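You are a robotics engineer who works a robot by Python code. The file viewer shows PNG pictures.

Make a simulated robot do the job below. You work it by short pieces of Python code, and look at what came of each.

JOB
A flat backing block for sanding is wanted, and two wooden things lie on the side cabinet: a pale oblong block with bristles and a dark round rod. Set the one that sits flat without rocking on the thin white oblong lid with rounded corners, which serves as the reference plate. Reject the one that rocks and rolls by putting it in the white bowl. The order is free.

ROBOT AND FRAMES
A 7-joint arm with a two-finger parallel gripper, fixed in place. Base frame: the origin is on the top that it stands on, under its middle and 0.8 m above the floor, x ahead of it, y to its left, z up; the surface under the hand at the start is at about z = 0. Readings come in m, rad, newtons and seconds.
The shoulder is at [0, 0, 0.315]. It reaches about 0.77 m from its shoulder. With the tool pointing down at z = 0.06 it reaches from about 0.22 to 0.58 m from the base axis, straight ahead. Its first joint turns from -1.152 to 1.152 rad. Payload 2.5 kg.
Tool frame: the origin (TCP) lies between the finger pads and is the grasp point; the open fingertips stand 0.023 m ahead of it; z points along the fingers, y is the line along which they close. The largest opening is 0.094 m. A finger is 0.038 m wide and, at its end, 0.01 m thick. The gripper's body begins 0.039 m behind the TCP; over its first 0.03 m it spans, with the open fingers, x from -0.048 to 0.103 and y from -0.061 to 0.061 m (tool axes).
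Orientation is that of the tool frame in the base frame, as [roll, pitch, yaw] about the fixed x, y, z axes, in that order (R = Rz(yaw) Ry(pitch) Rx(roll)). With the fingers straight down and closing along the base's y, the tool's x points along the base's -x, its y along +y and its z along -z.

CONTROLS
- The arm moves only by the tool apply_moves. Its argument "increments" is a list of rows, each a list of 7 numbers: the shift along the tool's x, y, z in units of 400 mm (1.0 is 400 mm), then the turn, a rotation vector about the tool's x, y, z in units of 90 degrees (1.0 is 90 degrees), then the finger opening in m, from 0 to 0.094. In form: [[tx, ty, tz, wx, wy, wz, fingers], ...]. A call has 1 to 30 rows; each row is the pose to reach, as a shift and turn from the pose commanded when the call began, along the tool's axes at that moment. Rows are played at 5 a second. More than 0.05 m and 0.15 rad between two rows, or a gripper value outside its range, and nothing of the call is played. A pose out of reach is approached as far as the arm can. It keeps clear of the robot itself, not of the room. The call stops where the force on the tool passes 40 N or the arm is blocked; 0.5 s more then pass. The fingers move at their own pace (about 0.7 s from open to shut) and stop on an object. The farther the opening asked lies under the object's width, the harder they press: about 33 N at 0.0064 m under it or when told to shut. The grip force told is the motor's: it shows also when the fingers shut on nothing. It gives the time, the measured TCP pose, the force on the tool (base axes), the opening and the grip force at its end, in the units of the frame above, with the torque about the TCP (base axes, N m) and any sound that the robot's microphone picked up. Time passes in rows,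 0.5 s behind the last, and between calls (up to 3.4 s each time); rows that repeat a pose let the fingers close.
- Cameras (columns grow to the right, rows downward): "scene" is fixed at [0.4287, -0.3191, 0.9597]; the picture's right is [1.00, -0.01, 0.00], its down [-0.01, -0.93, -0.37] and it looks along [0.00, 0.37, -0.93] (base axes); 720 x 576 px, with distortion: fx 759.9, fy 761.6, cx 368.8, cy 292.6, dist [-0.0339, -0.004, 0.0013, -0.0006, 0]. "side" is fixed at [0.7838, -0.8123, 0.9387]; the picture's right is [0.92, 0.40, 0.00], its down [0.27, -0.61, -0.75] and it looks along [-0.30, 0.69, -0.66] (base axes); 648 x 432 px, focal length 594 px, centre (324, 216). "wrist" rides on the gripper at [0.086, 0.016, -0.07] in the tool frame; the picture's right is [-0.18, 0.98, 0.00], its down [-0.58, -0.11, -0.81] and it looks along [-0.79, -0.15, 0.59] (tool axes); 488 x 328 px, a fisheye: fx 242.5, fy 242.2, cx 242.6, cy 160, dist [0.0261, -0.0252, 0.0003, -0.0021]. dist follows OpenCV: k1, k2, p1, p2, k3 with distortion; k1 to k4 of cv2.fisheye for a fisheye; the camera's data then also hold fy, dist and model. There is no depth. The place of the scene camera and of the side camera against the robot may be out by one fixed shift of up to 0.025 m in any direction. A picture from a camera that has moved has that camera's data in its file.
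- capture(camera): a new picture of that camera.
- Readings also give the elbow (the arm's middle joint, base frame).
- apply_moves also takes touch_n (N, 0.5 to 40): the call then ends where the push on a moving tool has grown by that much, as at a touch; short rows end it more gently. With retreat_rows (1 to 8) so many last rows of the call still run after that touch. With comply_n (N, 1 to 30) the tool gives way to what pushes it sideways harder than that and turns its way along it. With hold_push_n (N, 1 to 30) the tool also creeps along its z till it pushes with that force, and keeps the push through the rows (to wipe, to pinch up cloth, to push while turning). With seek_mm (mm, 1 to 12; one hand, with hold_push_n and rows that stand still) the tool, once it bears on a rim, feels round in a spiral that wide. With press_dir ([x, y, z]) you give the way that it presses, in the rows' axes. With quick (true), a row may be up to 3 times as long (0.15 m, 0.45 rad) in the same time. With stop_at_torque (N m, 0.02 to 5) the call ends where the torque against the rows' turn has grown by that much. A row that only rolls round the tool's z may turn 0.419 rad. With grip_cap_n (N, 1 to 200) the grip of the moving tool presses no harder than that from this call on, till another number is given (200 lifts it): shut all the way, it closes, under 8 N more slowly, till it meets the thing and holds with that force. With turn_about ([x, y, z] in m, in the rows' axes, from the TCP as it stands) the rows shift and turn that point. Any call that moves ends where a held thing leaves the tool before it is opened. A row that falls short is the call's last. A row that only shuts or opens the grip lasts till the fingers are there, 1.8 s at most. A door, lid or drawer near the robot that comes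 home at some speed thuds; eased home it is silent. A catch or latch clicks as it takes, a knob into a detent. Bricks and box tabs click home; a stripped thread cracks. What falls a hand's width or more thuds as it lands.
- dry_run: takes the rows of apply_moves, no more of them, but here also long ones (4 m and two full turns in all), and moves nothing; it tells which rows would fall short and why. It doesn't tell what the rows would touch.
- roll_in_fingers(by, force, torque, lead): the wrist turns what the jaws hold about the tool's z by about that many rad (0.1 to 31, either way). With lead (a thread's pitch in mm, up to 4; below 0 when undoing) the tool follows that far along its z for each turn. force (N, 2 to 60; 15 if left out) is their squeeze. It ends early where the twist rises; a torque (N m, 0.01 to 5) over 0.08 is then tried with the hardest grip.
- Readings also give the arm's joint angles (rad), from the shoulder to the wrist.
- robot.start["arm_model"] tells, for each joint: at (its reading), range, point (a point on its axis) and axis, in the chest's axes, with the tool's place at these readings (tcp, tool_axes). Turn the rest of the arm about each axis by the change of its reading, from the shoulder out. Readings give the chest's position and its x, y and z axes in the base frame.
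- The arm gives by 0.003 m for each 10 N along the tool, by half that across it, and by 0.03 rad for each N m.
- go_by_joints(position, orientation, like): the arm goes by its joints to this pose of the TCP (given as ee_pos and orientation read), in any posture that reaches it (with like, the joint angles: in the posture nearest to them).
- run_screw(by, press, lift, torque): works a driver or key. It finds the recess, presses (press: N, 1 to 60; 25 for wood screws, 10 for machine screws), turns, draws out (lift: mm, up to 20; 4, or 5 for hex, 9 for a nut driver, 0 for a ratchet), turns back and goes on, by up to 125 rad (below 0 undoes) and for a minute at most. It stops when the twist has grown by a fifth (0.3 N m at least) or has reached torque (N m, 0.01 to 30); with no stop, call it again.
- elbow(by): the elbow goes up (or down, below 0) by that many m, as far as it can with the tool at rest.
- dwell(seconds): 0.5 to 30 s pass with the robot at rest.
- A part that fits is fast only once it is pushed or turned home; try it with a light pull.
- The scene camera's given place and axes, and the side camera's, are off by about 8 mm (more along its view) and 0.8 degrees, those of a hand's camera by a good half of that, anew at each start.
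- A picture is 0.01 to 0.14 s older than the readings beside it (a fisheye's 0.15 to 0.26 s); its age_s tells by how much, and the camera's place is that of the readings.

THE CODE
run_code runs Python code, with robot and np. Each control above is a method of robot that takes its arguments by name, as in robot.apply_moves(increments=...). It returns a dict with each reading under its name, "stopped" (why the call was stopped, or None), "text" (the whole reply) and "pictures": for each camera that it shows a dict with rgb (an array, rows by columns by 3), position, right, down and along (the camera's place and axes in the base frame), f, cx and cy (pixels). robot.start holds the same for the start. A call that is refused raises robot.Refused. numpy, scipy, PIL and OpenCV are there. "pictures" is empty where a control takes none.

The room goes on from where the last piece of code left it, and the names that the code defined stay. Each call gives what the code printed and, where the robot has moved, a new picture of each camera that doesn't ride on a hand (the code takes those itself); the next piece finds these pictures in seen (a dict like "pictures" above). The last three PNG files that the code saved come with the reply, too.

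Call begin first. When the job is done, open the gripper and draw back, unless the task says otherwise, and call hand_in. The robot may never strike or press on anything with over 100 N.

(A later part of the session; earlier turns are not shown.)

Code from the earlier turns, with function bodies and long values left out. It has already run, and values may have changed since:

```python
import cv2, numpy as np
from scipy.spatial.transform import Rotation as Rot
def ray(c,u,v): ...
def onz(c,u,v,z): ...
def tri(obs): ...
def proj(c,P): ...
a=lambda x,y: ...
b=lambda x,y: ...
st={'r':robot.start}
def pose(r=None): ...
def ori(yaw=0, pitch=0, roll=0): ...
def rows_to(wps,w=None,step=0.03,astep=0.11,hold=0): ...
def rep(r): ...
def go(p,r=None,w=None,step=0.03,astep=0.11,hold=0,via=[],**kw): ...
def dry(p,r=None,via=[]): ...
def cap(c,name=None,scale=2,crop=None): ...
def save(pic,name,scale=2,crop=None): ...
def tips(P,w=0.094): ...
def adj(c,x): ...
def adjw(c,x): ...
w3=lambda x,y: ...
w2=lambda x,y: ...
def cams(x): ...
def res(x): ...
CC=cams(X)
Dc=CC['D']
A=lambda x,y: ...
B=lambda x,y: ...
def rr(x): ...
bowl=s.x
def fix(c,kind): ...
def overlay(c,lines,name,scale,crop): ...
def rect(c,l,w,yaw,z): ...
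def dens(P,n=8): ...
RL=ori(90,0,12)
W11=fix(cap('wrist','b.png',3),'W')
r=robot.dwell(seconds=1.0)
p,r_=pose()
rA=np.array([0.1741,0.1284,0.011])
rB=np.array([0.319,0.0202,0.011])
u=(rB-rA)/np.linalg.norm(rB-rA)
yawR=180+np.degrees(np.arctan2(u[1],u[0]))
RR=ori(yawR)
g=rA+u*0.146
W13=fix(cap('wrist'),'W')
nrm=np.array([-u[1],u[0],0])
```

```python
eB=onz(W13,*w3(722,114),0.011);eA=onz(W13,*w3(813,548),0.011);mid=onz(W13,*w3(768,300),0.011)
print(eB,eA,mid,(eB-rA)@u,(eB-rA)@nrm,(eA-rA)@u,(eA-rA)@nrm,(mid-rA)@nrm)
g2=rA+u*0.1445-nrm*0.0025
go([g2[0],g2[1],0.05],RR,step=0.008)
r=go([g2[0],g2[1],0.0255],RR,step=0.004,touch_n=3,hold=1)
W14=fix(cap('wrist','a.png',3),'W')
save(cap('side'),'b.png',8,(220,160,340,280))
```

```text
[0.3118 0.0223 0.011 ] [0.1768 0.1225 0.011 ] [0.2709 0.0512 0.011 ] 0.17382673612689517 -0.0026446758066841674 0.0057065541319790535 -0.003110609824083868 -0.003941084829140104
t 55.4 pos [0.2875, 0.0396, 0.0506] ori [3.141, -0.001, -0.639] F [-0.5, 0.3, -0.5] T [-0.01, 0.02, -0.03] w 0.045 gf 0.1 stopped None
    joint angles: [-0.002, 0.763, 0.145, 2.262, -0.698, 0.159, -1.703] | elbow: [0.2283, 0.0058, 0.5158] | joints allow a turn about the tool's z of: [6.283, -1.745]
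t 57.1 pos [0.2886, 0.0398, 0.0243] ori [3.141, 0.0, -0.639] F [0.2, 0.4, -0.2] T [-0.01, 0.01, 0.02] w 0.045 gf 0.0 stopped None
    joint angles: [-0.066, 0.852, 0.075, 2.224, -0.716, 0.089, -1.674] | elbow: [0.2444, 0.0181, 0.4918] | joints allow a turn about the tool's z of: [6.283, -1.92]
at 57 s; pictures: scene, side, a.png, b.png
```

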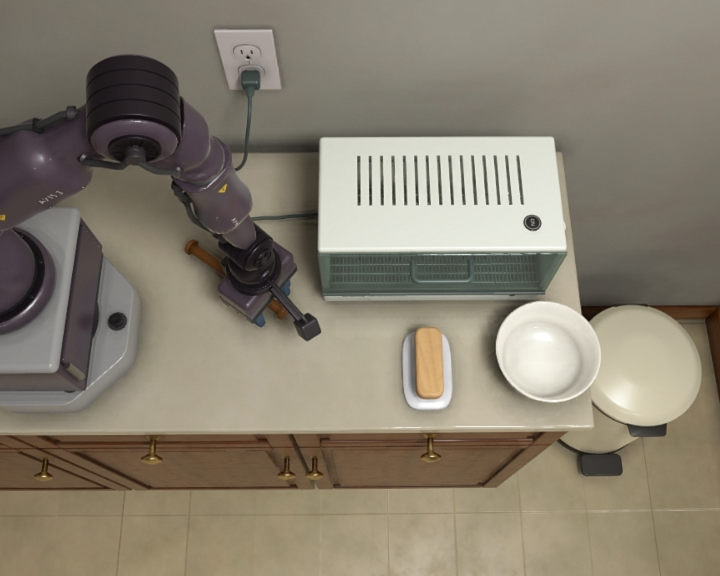

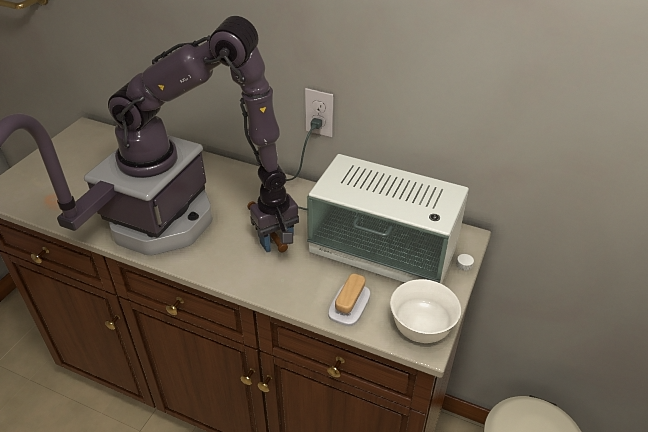

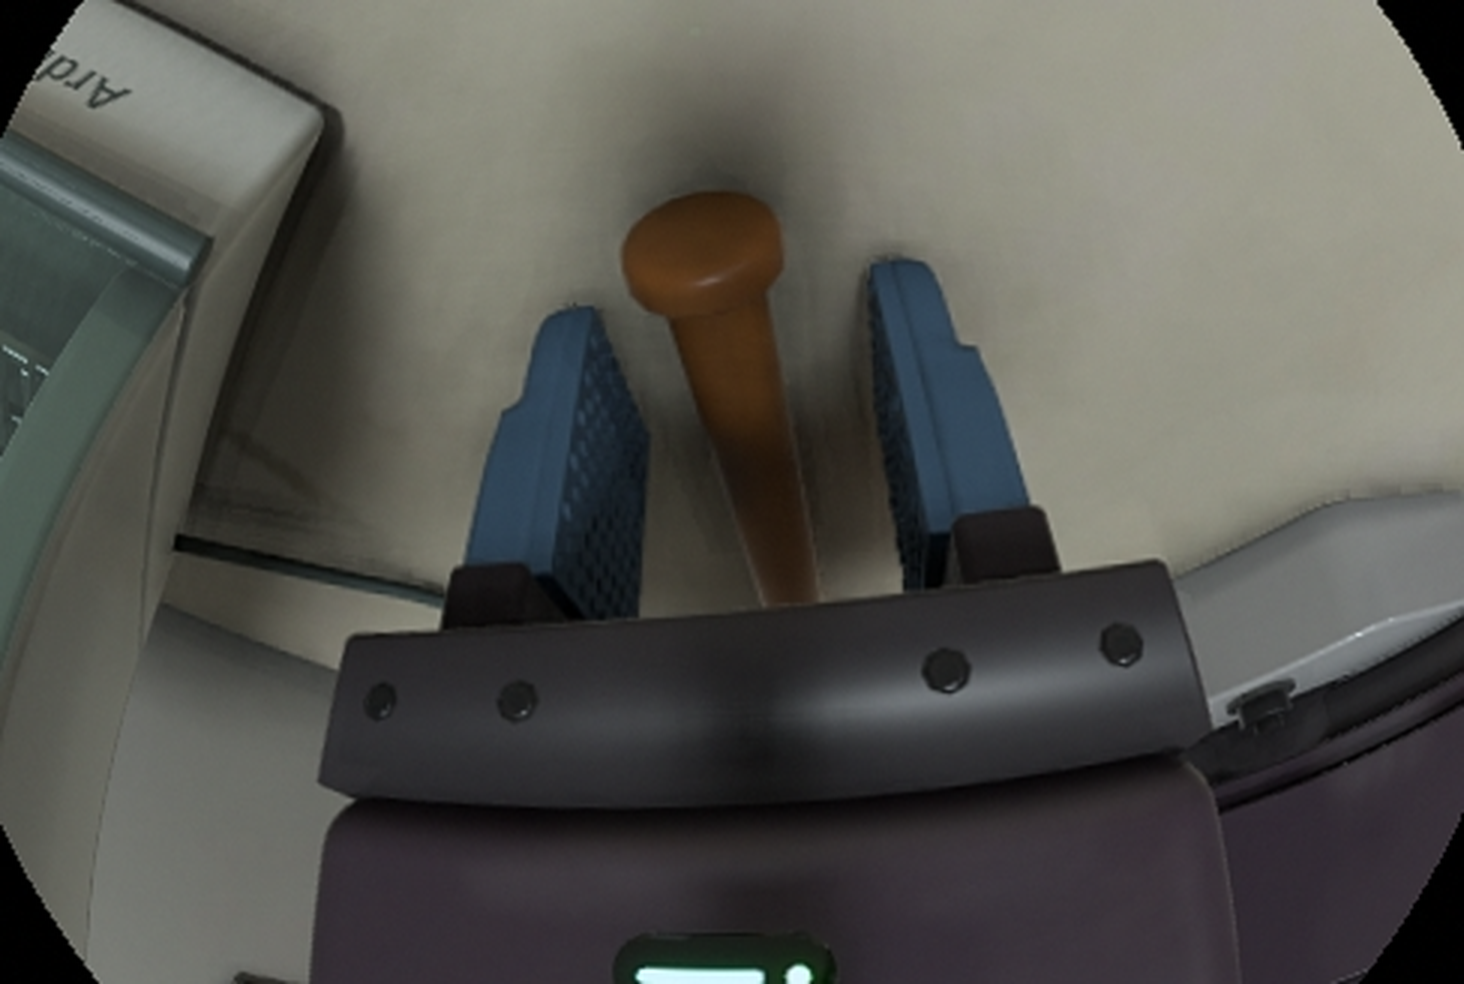

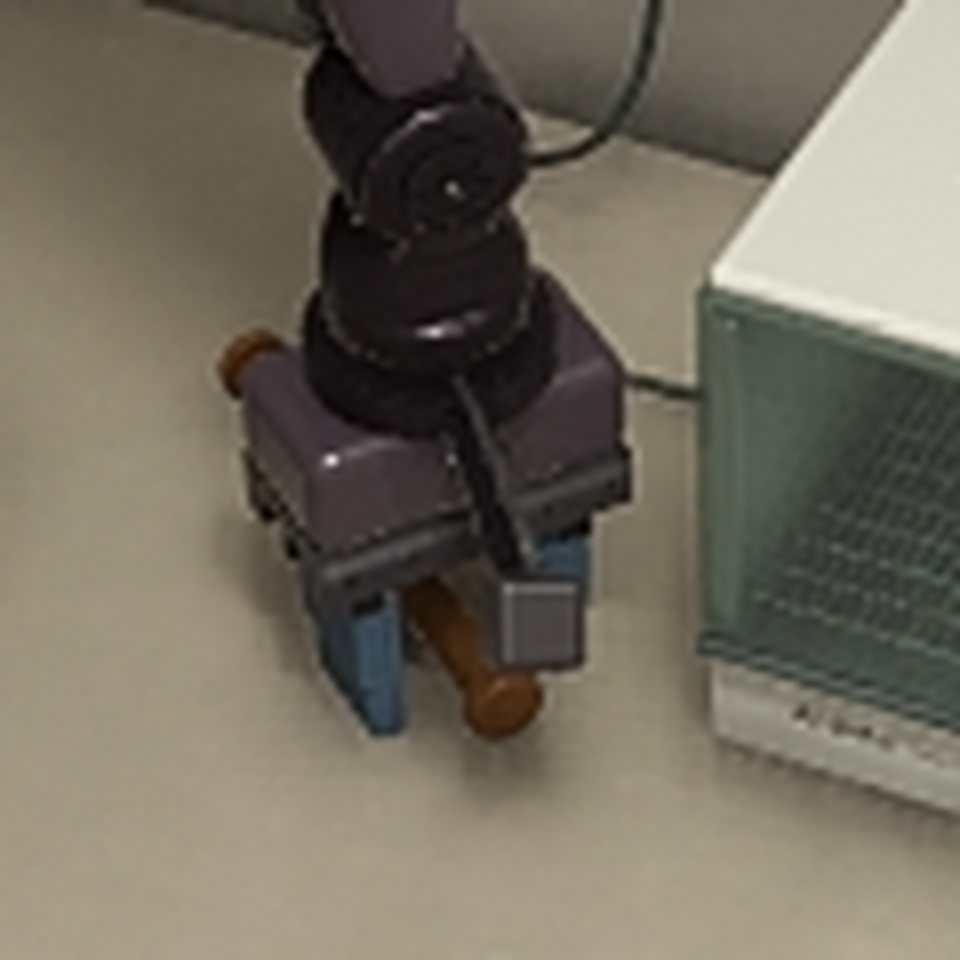

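```python
p,r_=pose()
r=go(p,r_,w=0.0,hold=7,grip_cap_n=30);Pg=pose()
W15=fix(cap('wrist','a.png',2),'W')
r=go(p+[0,0,0.03],r_,step=0.006,hold=1)
r=go([0.285,0.02,0.11],RR,step=0.015,hold=2)
W16=fix(cap('wrist','b.png',2),'W')
save(cap('side'),'c.png',8,(210,140,330,260))
```

```text
t 59.3 pos [0.2888, 0.0398, 0.0243] ori [3.141, -0.001, -0.639] F [0.1, -0.2, 0.0] T [-0.01, 0.01, -0.02] w 0.0145 gf 32.9 stopped None
    mean force: [0.08, 0.13, -0.08] | joint angles: [-0.068, 0.852, 0.075, 2.224, -0.716, 0.089, -1.674] | elbow: [0.2444, 0.0181, 0.4918] | joints allow a turn about the tool's z of: [6.283, -1.92]
t 60.9 pos [0.287, 0.0392, 0.0545] ori [3.141, -0.001, -0.639] F [0.3, -0.8, -1.0] T [-0.05, -0.01, 0.02] w 0.0145 gf 33.2 stopped None
    joint angles: [0.021, 0.745, 0.166, 2.267, -0.703, 0.178, -1.705] | elbow: [0.2235, 0.0017, 0.518] | joints allow a turn about the tool's z of: [6.283, -1.745]
t 62.2 pos [0.2841, 0.0206, 0.1098] ori [3.141, -0.001, -0.639] F [0.3, -0.5, -0.1] T [-0.02, 0.0, 0.01] w 0.0145 gf 33.1 stopped None
    mean force: [-0.24, -0.25, -0.05] | joint angles: [0.276, 0.559, 0.38, 2.325, -0.618, 0.351, -1.864] | elbow: [0.1768, -0.039, 0.5566] | joints allow a turn about the tool's z of: [6.283, -1.571]
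at 62 s; pictures: scene, side, a.png, b.png, c.png
```

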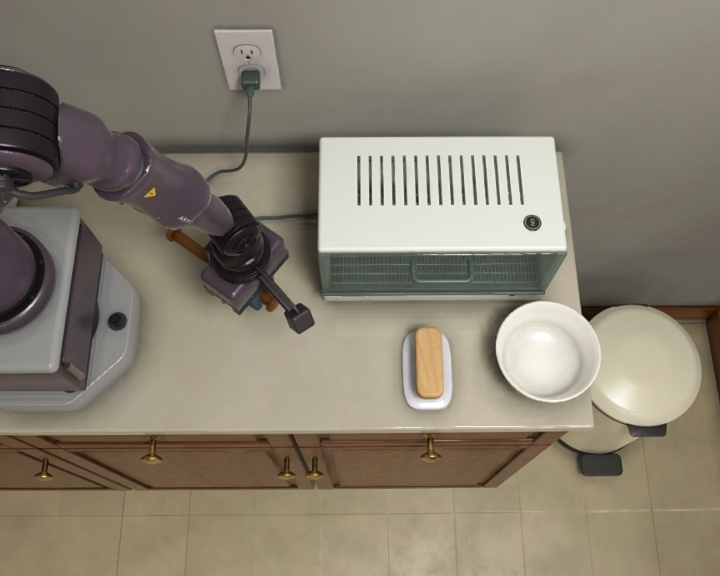

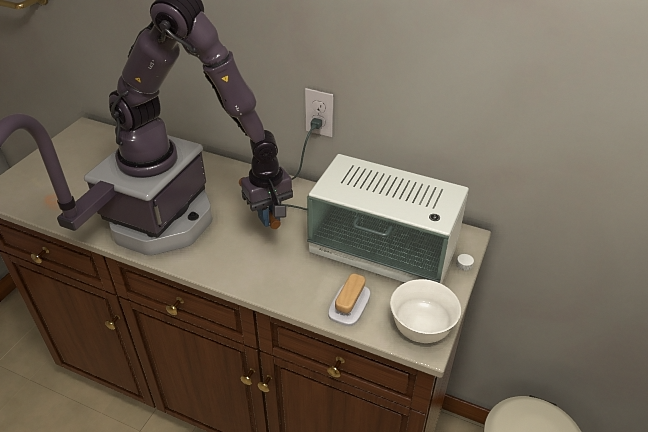

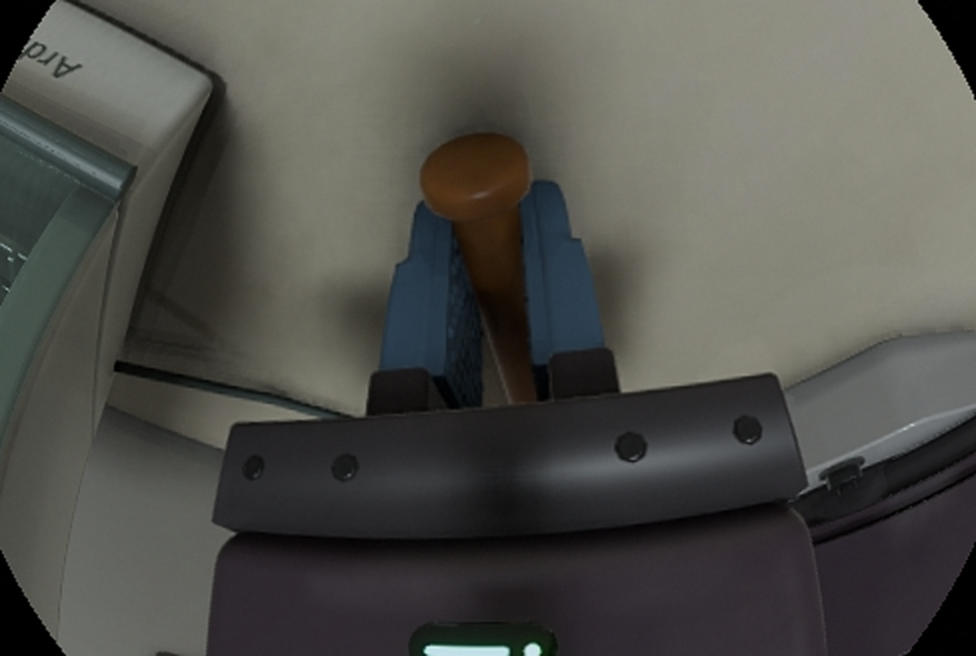

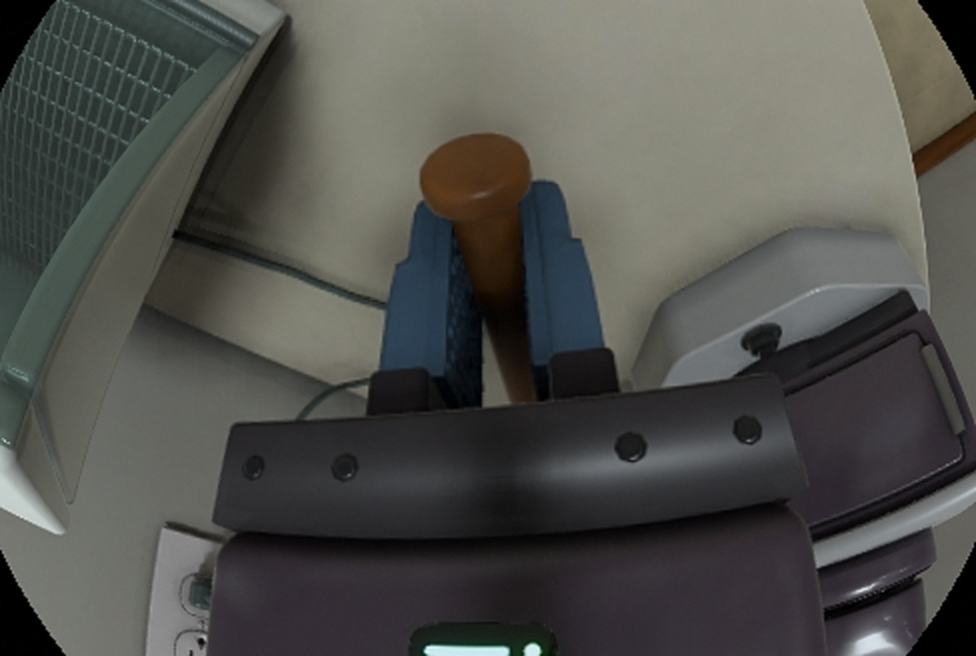

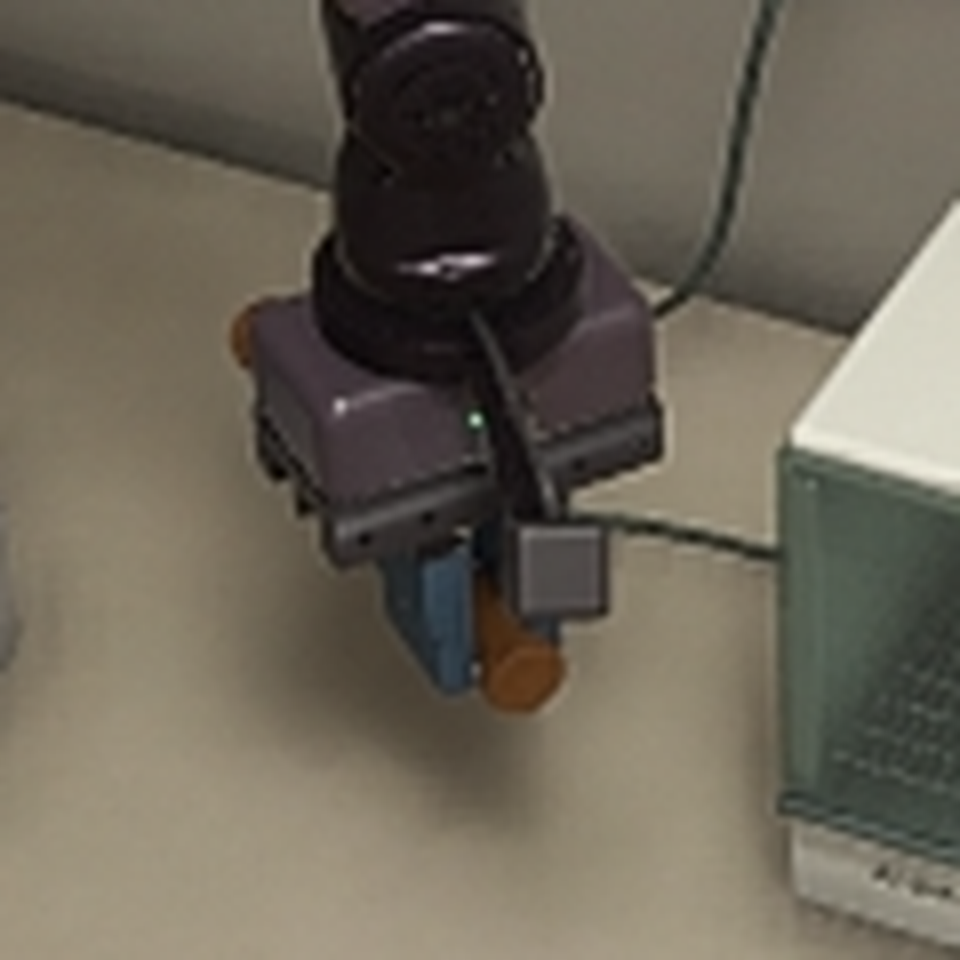

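```python
bc=np.array([bowl[0],bowl[1]])
def circ(r,z,n=60):
    t=np.linspace(0,2*np.pi,n);return np.c_[bc[0]+r*np.cos(t),bc[1]+r*np.sin(t),np.full(n,z)]
L=[(circ(0.0675,0.0613),(255,0,0)),(circ(0.060,0.035),(0,255,0)),(circ(0.055,0.018),(0,0,255)),(circ(0.046,0.006),(255,0,255)),(circ(0.035,-0.001),(255,160,0))]
overlay(W11,L,'a.png',5,(0,90,170,270));overlay(CC[4],L,'b.png',6,(205,10,355,140));overlay(Dc,L,'c.png',10,(375,265,475,355))
def rodpose(E,phi,al,be):
    phi,al,be=np.radians([phi,al,be])
    d=np.array([np.cos(al)*np.cos(phi),np.cos(al)*np.sin(phi),np.sin(al)])
    n0=np.array([-np.sin(al)*np.cos(phi),-np.sin(al)*np.sin(phi),np.cos(al)]);l=np.array([np.sin(phi),-np.cos(phi),0])
    n=np.cos(be)*n0+np.sin(be)*l
    R=Rot.from_matrix(np.stack([d,np.cross(-n,d),-n],1))
    return np.array(E)+0.143*d+0.013*n,R
PHI=-100;BE=35
def Eat(r,z): return np.array([bc[0]-r*np.cos(np.radians(PHI)),bc[1]-r*np.sin(np.radians(PHI)),z])
for E,al in((Eat(0.02,0.095),20),(Eat(0.036,0.02),29),(Eat(0.042,0.02),24)):
    p,R=rodpose(E,PHI,al,BE);wr=p+R.apply([0,0,-0.171]);print(p,wr,np.linalg.norm(wr-[0,0,0.315]))
wps=[([0.33,-0.10,0.13],RR),([0.38,-0.17,0.14],ori(80)),rodpose([0.50,-0.04,0.095],PHI,20,BE),rodpose(Eat(0.02,0.095),PHI,20,BE),rodpose(Eat(0.036,0.02),PHI,29,BE),rodpose(Eat(0.042,0.02),PHI,24,BE)]
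p0,r0=pose()
rows=[list(r0.inv().apply(np.array(p)-p0)/0.4)+list((r0.inv()*R).as_rotvec()/(np.pi/2))+[0.0] for p,R in wps]
print(robot.dry_run(increments=[[float(x) for x in r] for r in rows])['text'])
```

```text
[ 0.6368 -0.159   0.1539] [ 0.5485 -0.0948  0.2855] 0.5574133863429837
[ 0.6414 -0.1326  0.0986] [ 0.5566 -0.0487  0.2212] 0.5665874765942772
[ 0.6414 -0.133   0.0879] [ 0.5547 -0.0598  0.2159] 0.56662796395637
every row is in reach
at 62 s; pictures: scene, side, a.png, b.png, c.png
```

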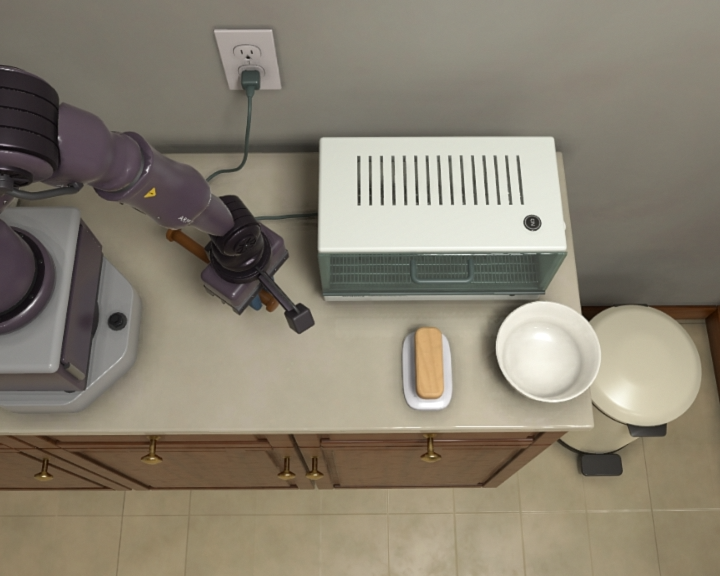

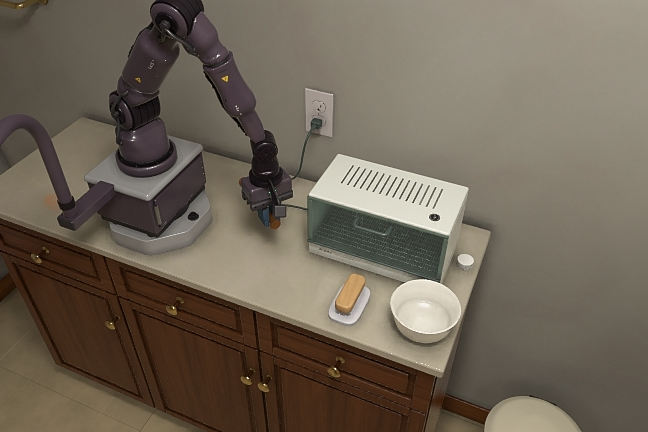

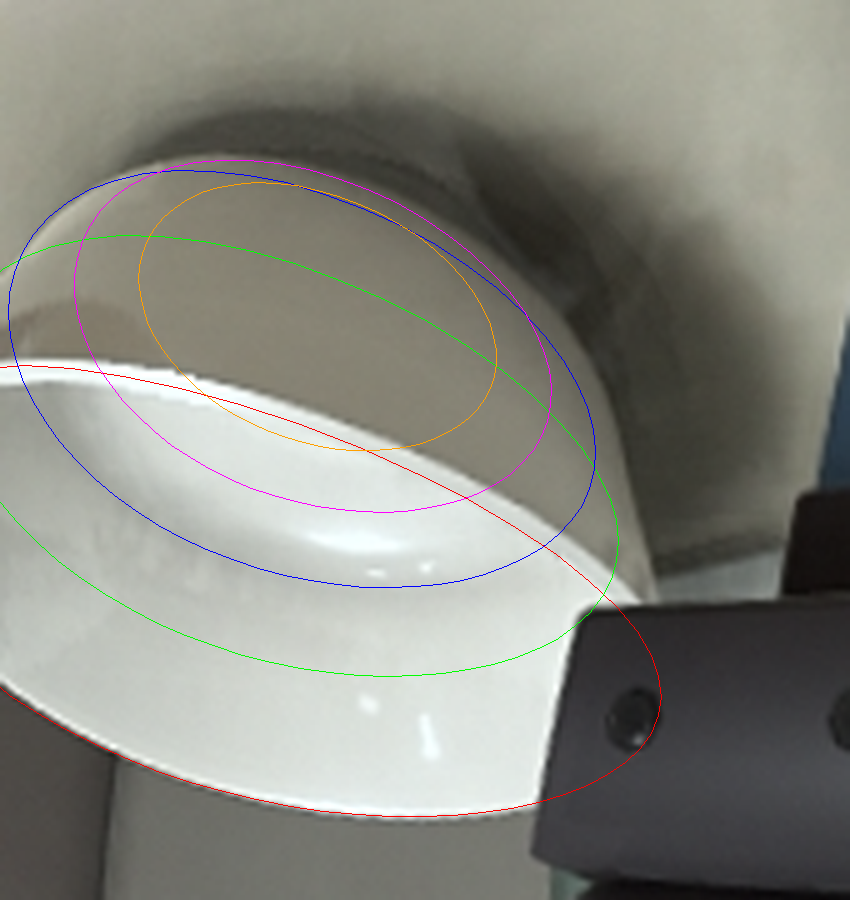

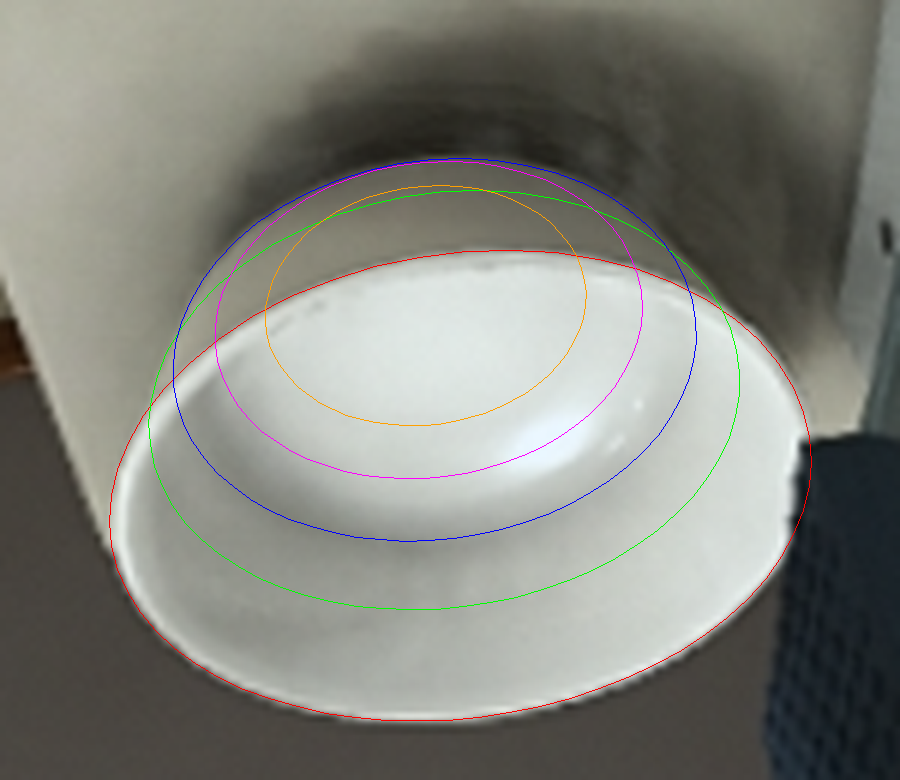

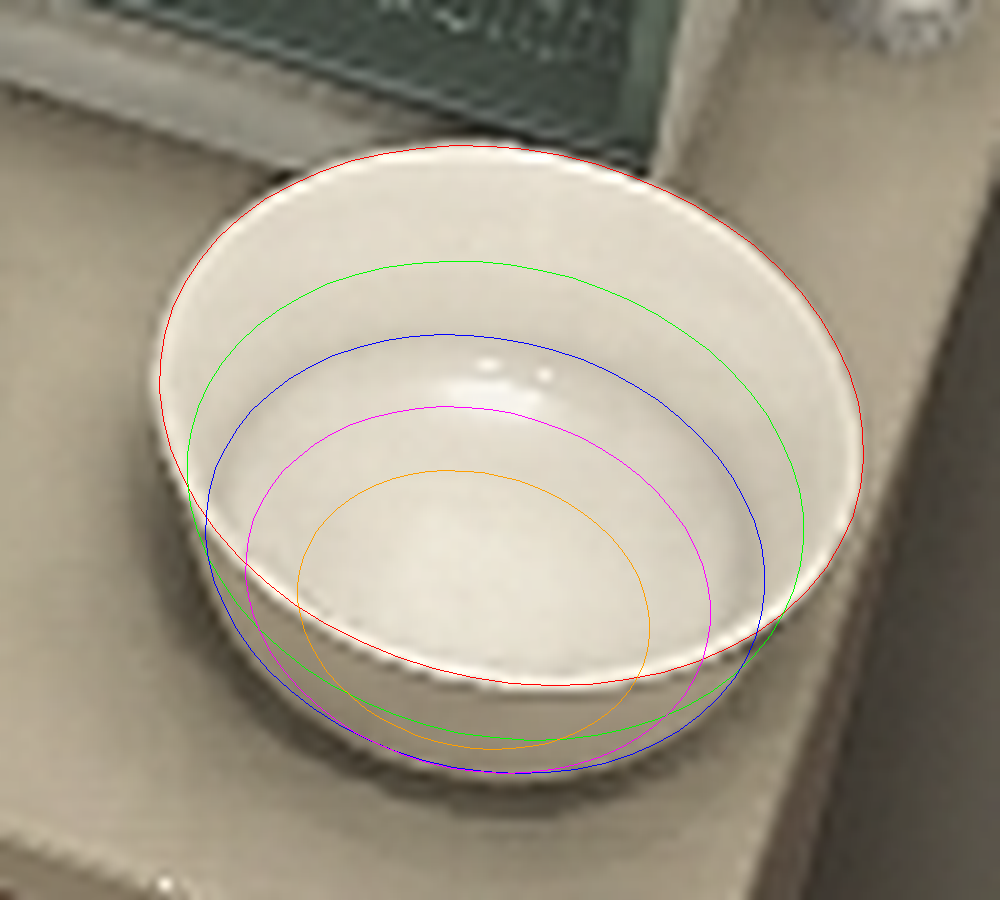

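```python
go([0.33,-0.10,0.13],RR,step=0.02)
go([0.38,-0.17,0.14],ori(80),step=0.02,astep=0.09)
go(*rodpose([0.50,-0.04,0.10],PHI,20,BE),step=0.02,astep=0.07)
go(*rodpose(Eat(0.02,0.095),PHI,22,BE),step=0.015,hold=2)
def rodlines():
    p,R=pose()
    return [(dens(p+R.apply([[-0.143,0,0.013],[0.034,0,0.013]])),(255,0,0)),(circ(0.0675,0.0613),(0,0,255))]
def look():
    global Sx,Dx,Wx
    Sx=fix(cap('scene'),'S');Dx=fix(cap('side'),'D');Wx=fix(cap('wrist'),'W')
    overlay(Sx,rodlines(),'a.png',5,(440,270,640,470));overlay(Dx,rodlines(),'b.png',7,(340,230,480,370));overlay(Wx,rodlines(),'c.png',3,(0,0,488,328))
look()
```

```text
t 64.1 pos [0.3317, -0.0978, 0.1319] ori [-3.141, 0.001, -0.648] F [0.0, 0.6, -1.2] T [-0.03, -0.02, 0.01] w 0.0145 gf 33.3 stopped None
    joint angles: [0.712, 0.618, 0.494, 2.098, -0.553, 0.553, -2.309] | elbow: [0.154, -0.1146, 0.5468] | joints allow a turn about the tool's z of: [6.283, -1.047]
t 67.1 pos [0.3791, -0.1728, 0.1375] ori [3.138, -0.002, -1.742] F [0.2, -0.2, -0.5] T [-0.01, 0.01, -0.02] w 0.0145 gf 33.2 stopped None
    joint angles: [0.599, 0.7, 0.223, 1.792, -0.236, 0.677, -1.641] | elbow: [0.181, -0.1138, 0.5279] | joints allow a turn about the tool's z of: [5.585, -1.745]
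t 69.8 pos [0.4717, -0.1669, 0.1609] ori [-2.528, -0.349, -1.75] F [0.1, -0.3, 0.0] T [-0.02, 0.01, 0.03] w 0.0145 gf 33.5 stopped None
    joint angles: [-0.152, 0.759, -0.518, 1.885, -0.454, -0.077, -1.166] | elbow: [0.2218, 0.0218, 0.5171] | joints allow a turn about the tool's z of: [6.283, -3.491]
t 72.8 pos [0.6351, -0.1555, 0.1574] ori [-2.531, -0.387, -1.743] F [0.8, 0.1, -0.5] T [0.0, 0.03, 0.01] w 0.0145 gf 32.8 stopped None
    mean force: [0.45, -0.33, -0.09] | joint angles: [0.068, 1.14, -0.19, 0.977, -0.44, 0.456, -1.278] | elbow: [0.2837, -0.0236, 0.4161] | joints allow a turn about the tool's z of: [5.061, -1.92]
at 73 s; pictures: scene, side, a.png, b.png, c.png
```

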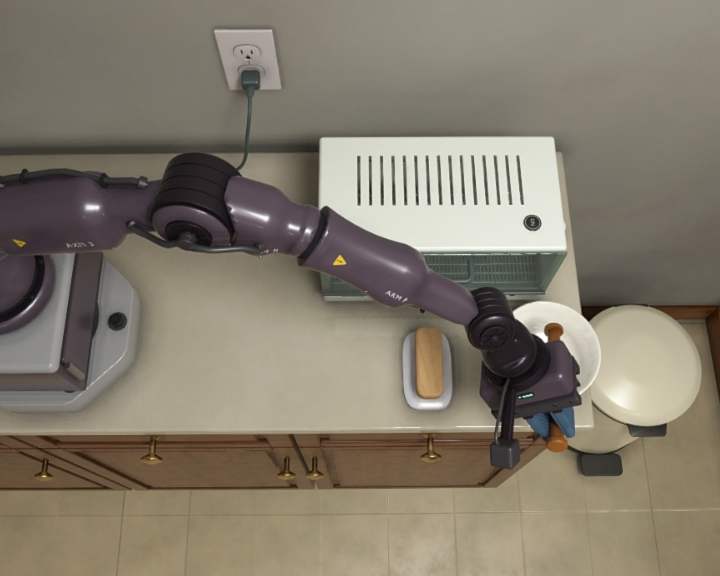

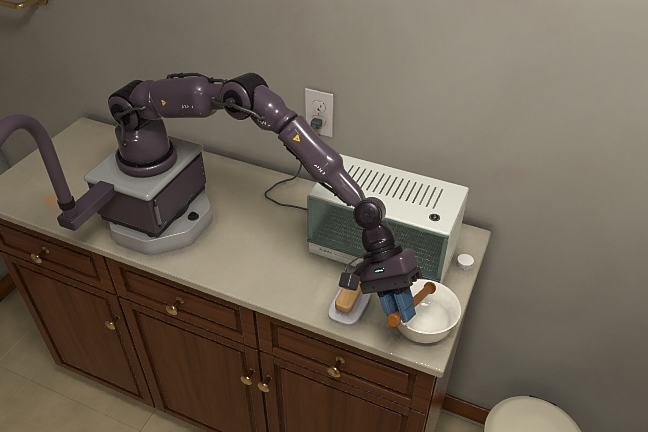

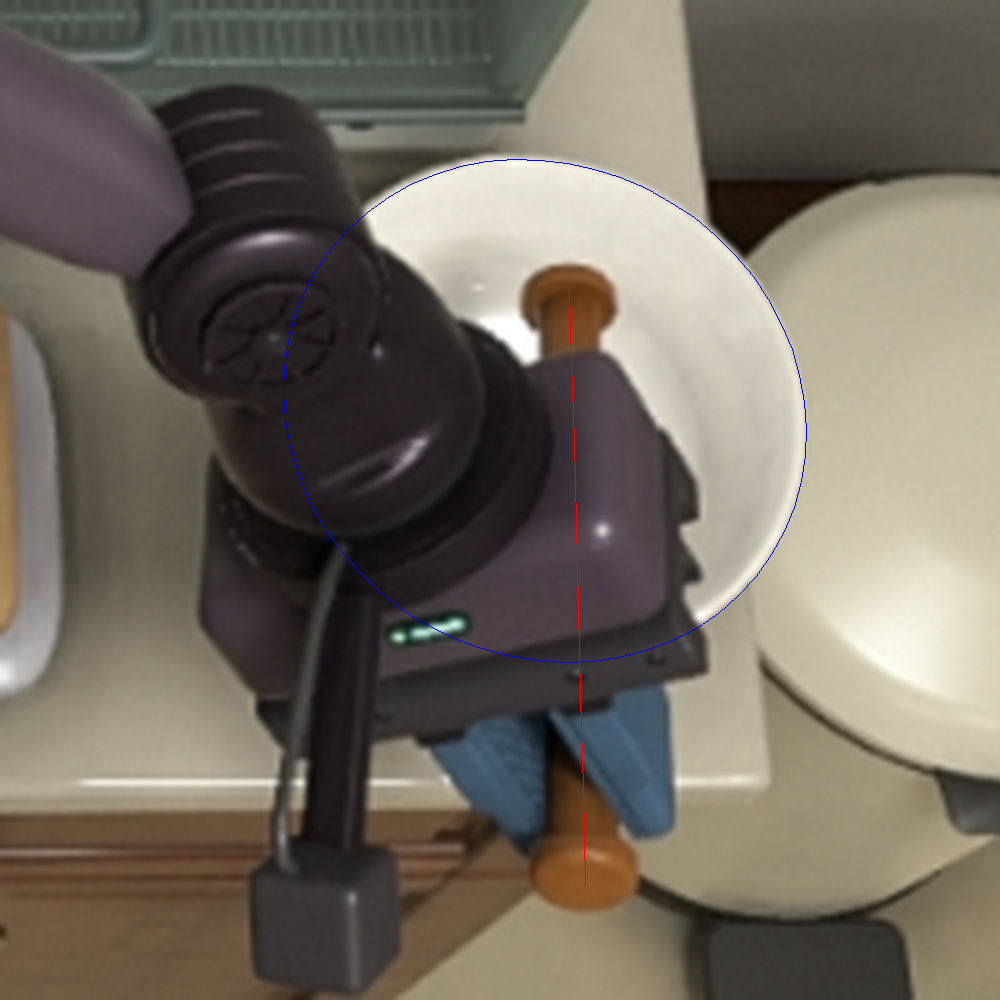

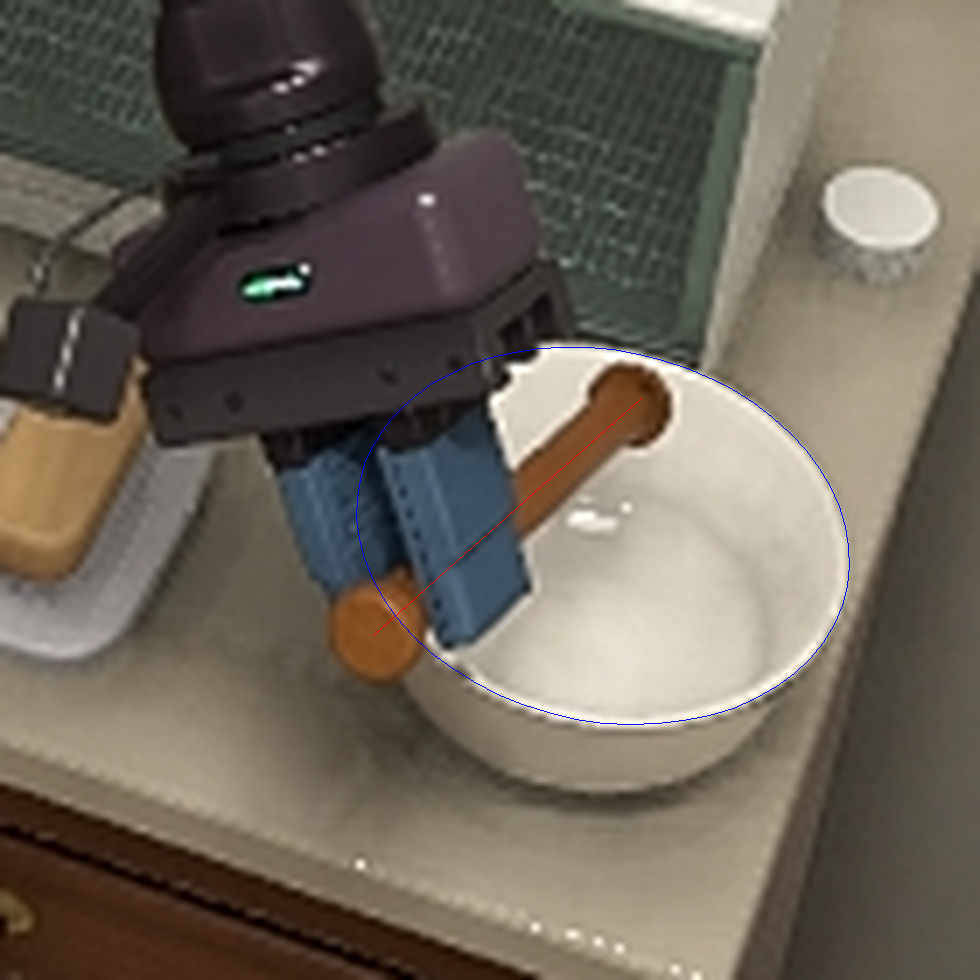

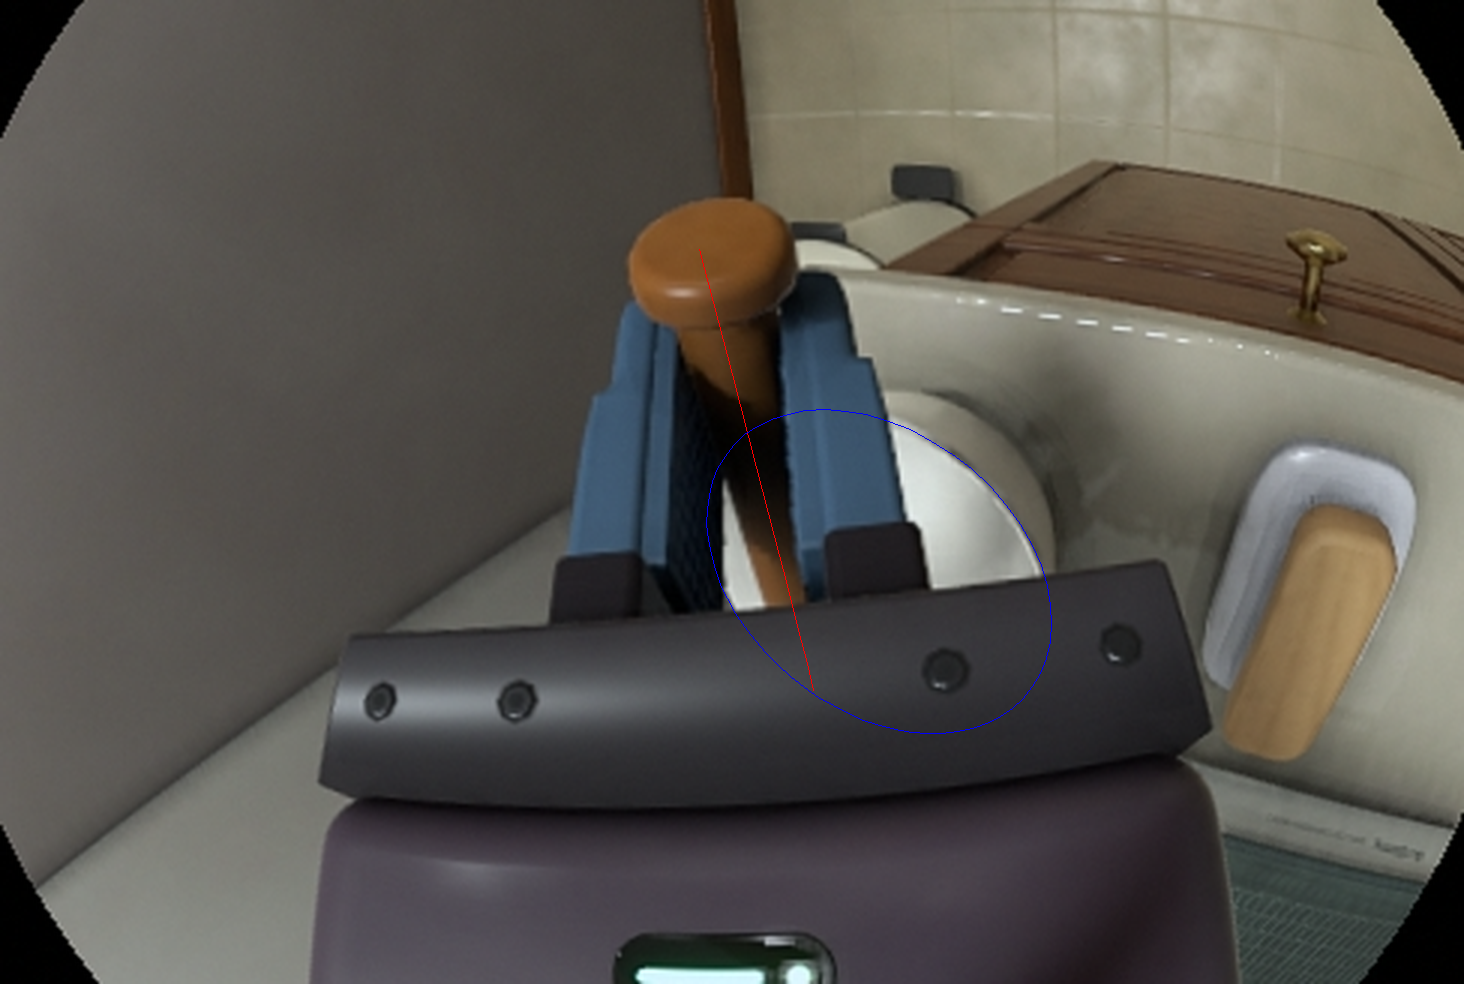

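```python
def Enow():
    p,R=pose();E=p+R.apply([-0.143,0,0.013]);d=R.apply([1,0,0])
    ph=np.radians(PHI);e=np.array([-np.cos(ph),-np.sin(ph)])
    r=(E[:2]-bc)@e;lat=(E[:2]-bc)@np.array([-e[1],e[0]]);al=np.degrees(np.arcsin(d[2]))
    print('E r %.4f lat %.4f z %.4f alpha %.1f  underside at rim %.4f'%(r,lat,E[2],al,E[2]+(r+0.065)*np.tan(np.radians(al))-0.0075/np.cos(np.radians(al))))
go(*rodpose(Eat(0.036,0.06),PHI,25,BE),step=0.008,astep=0.03);Enow()
r=go(*rodpose(Eat(0.043,0.034),PHI,25,BE),step=0.004,touch_n=2.5,hold=2);Enow()
look()
```

```text
t 74.3 pos [0.6417, -0.1377, 0.129] ori [-2.53, -0.431, -1.742] F [-0.4, -0.2, 0.2] T [-0.07, 0.0, -0.02] w 0.0145 gf 33.2 stopped None
    joint angles: [-0.003, 1.229, -0.262, 0.923, -0.463, 0.457, -1.187] | elbow: [0.2922, -0.0038, 0.3909] | joints allow a turn about the tool's z of: [4.887, -2.094]
E r 0.0366 lat -0.0007 z 0.0596 alpha 24.7  underside at rim 0.0980
t 76.2 pos [0.6408, -0.1295, 0.1048] ori [-2.529, -0.44, -1.753] F [0.5, -0.1, 0.0] T [0.01, 0.02, 0.0] w 0.0145 gf 33.1 stopped None
    mean force: [0.17, 0.26, -0.49] | joint angles: [-0.033, 1.285, -0.298, 0.902, -0.469, 0.443, -1.127] | elbow: [0.2927, 0.002, 0.3737] | joints allow a turn about the tool's z of: [4.887, -2.094]
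E r 0.0438 lat 0.0002 z 0.0343 alpha 25.2  underside at rim 0.0772
at 76 s; pictures: scene, side, a.png, b.png, c.png
```

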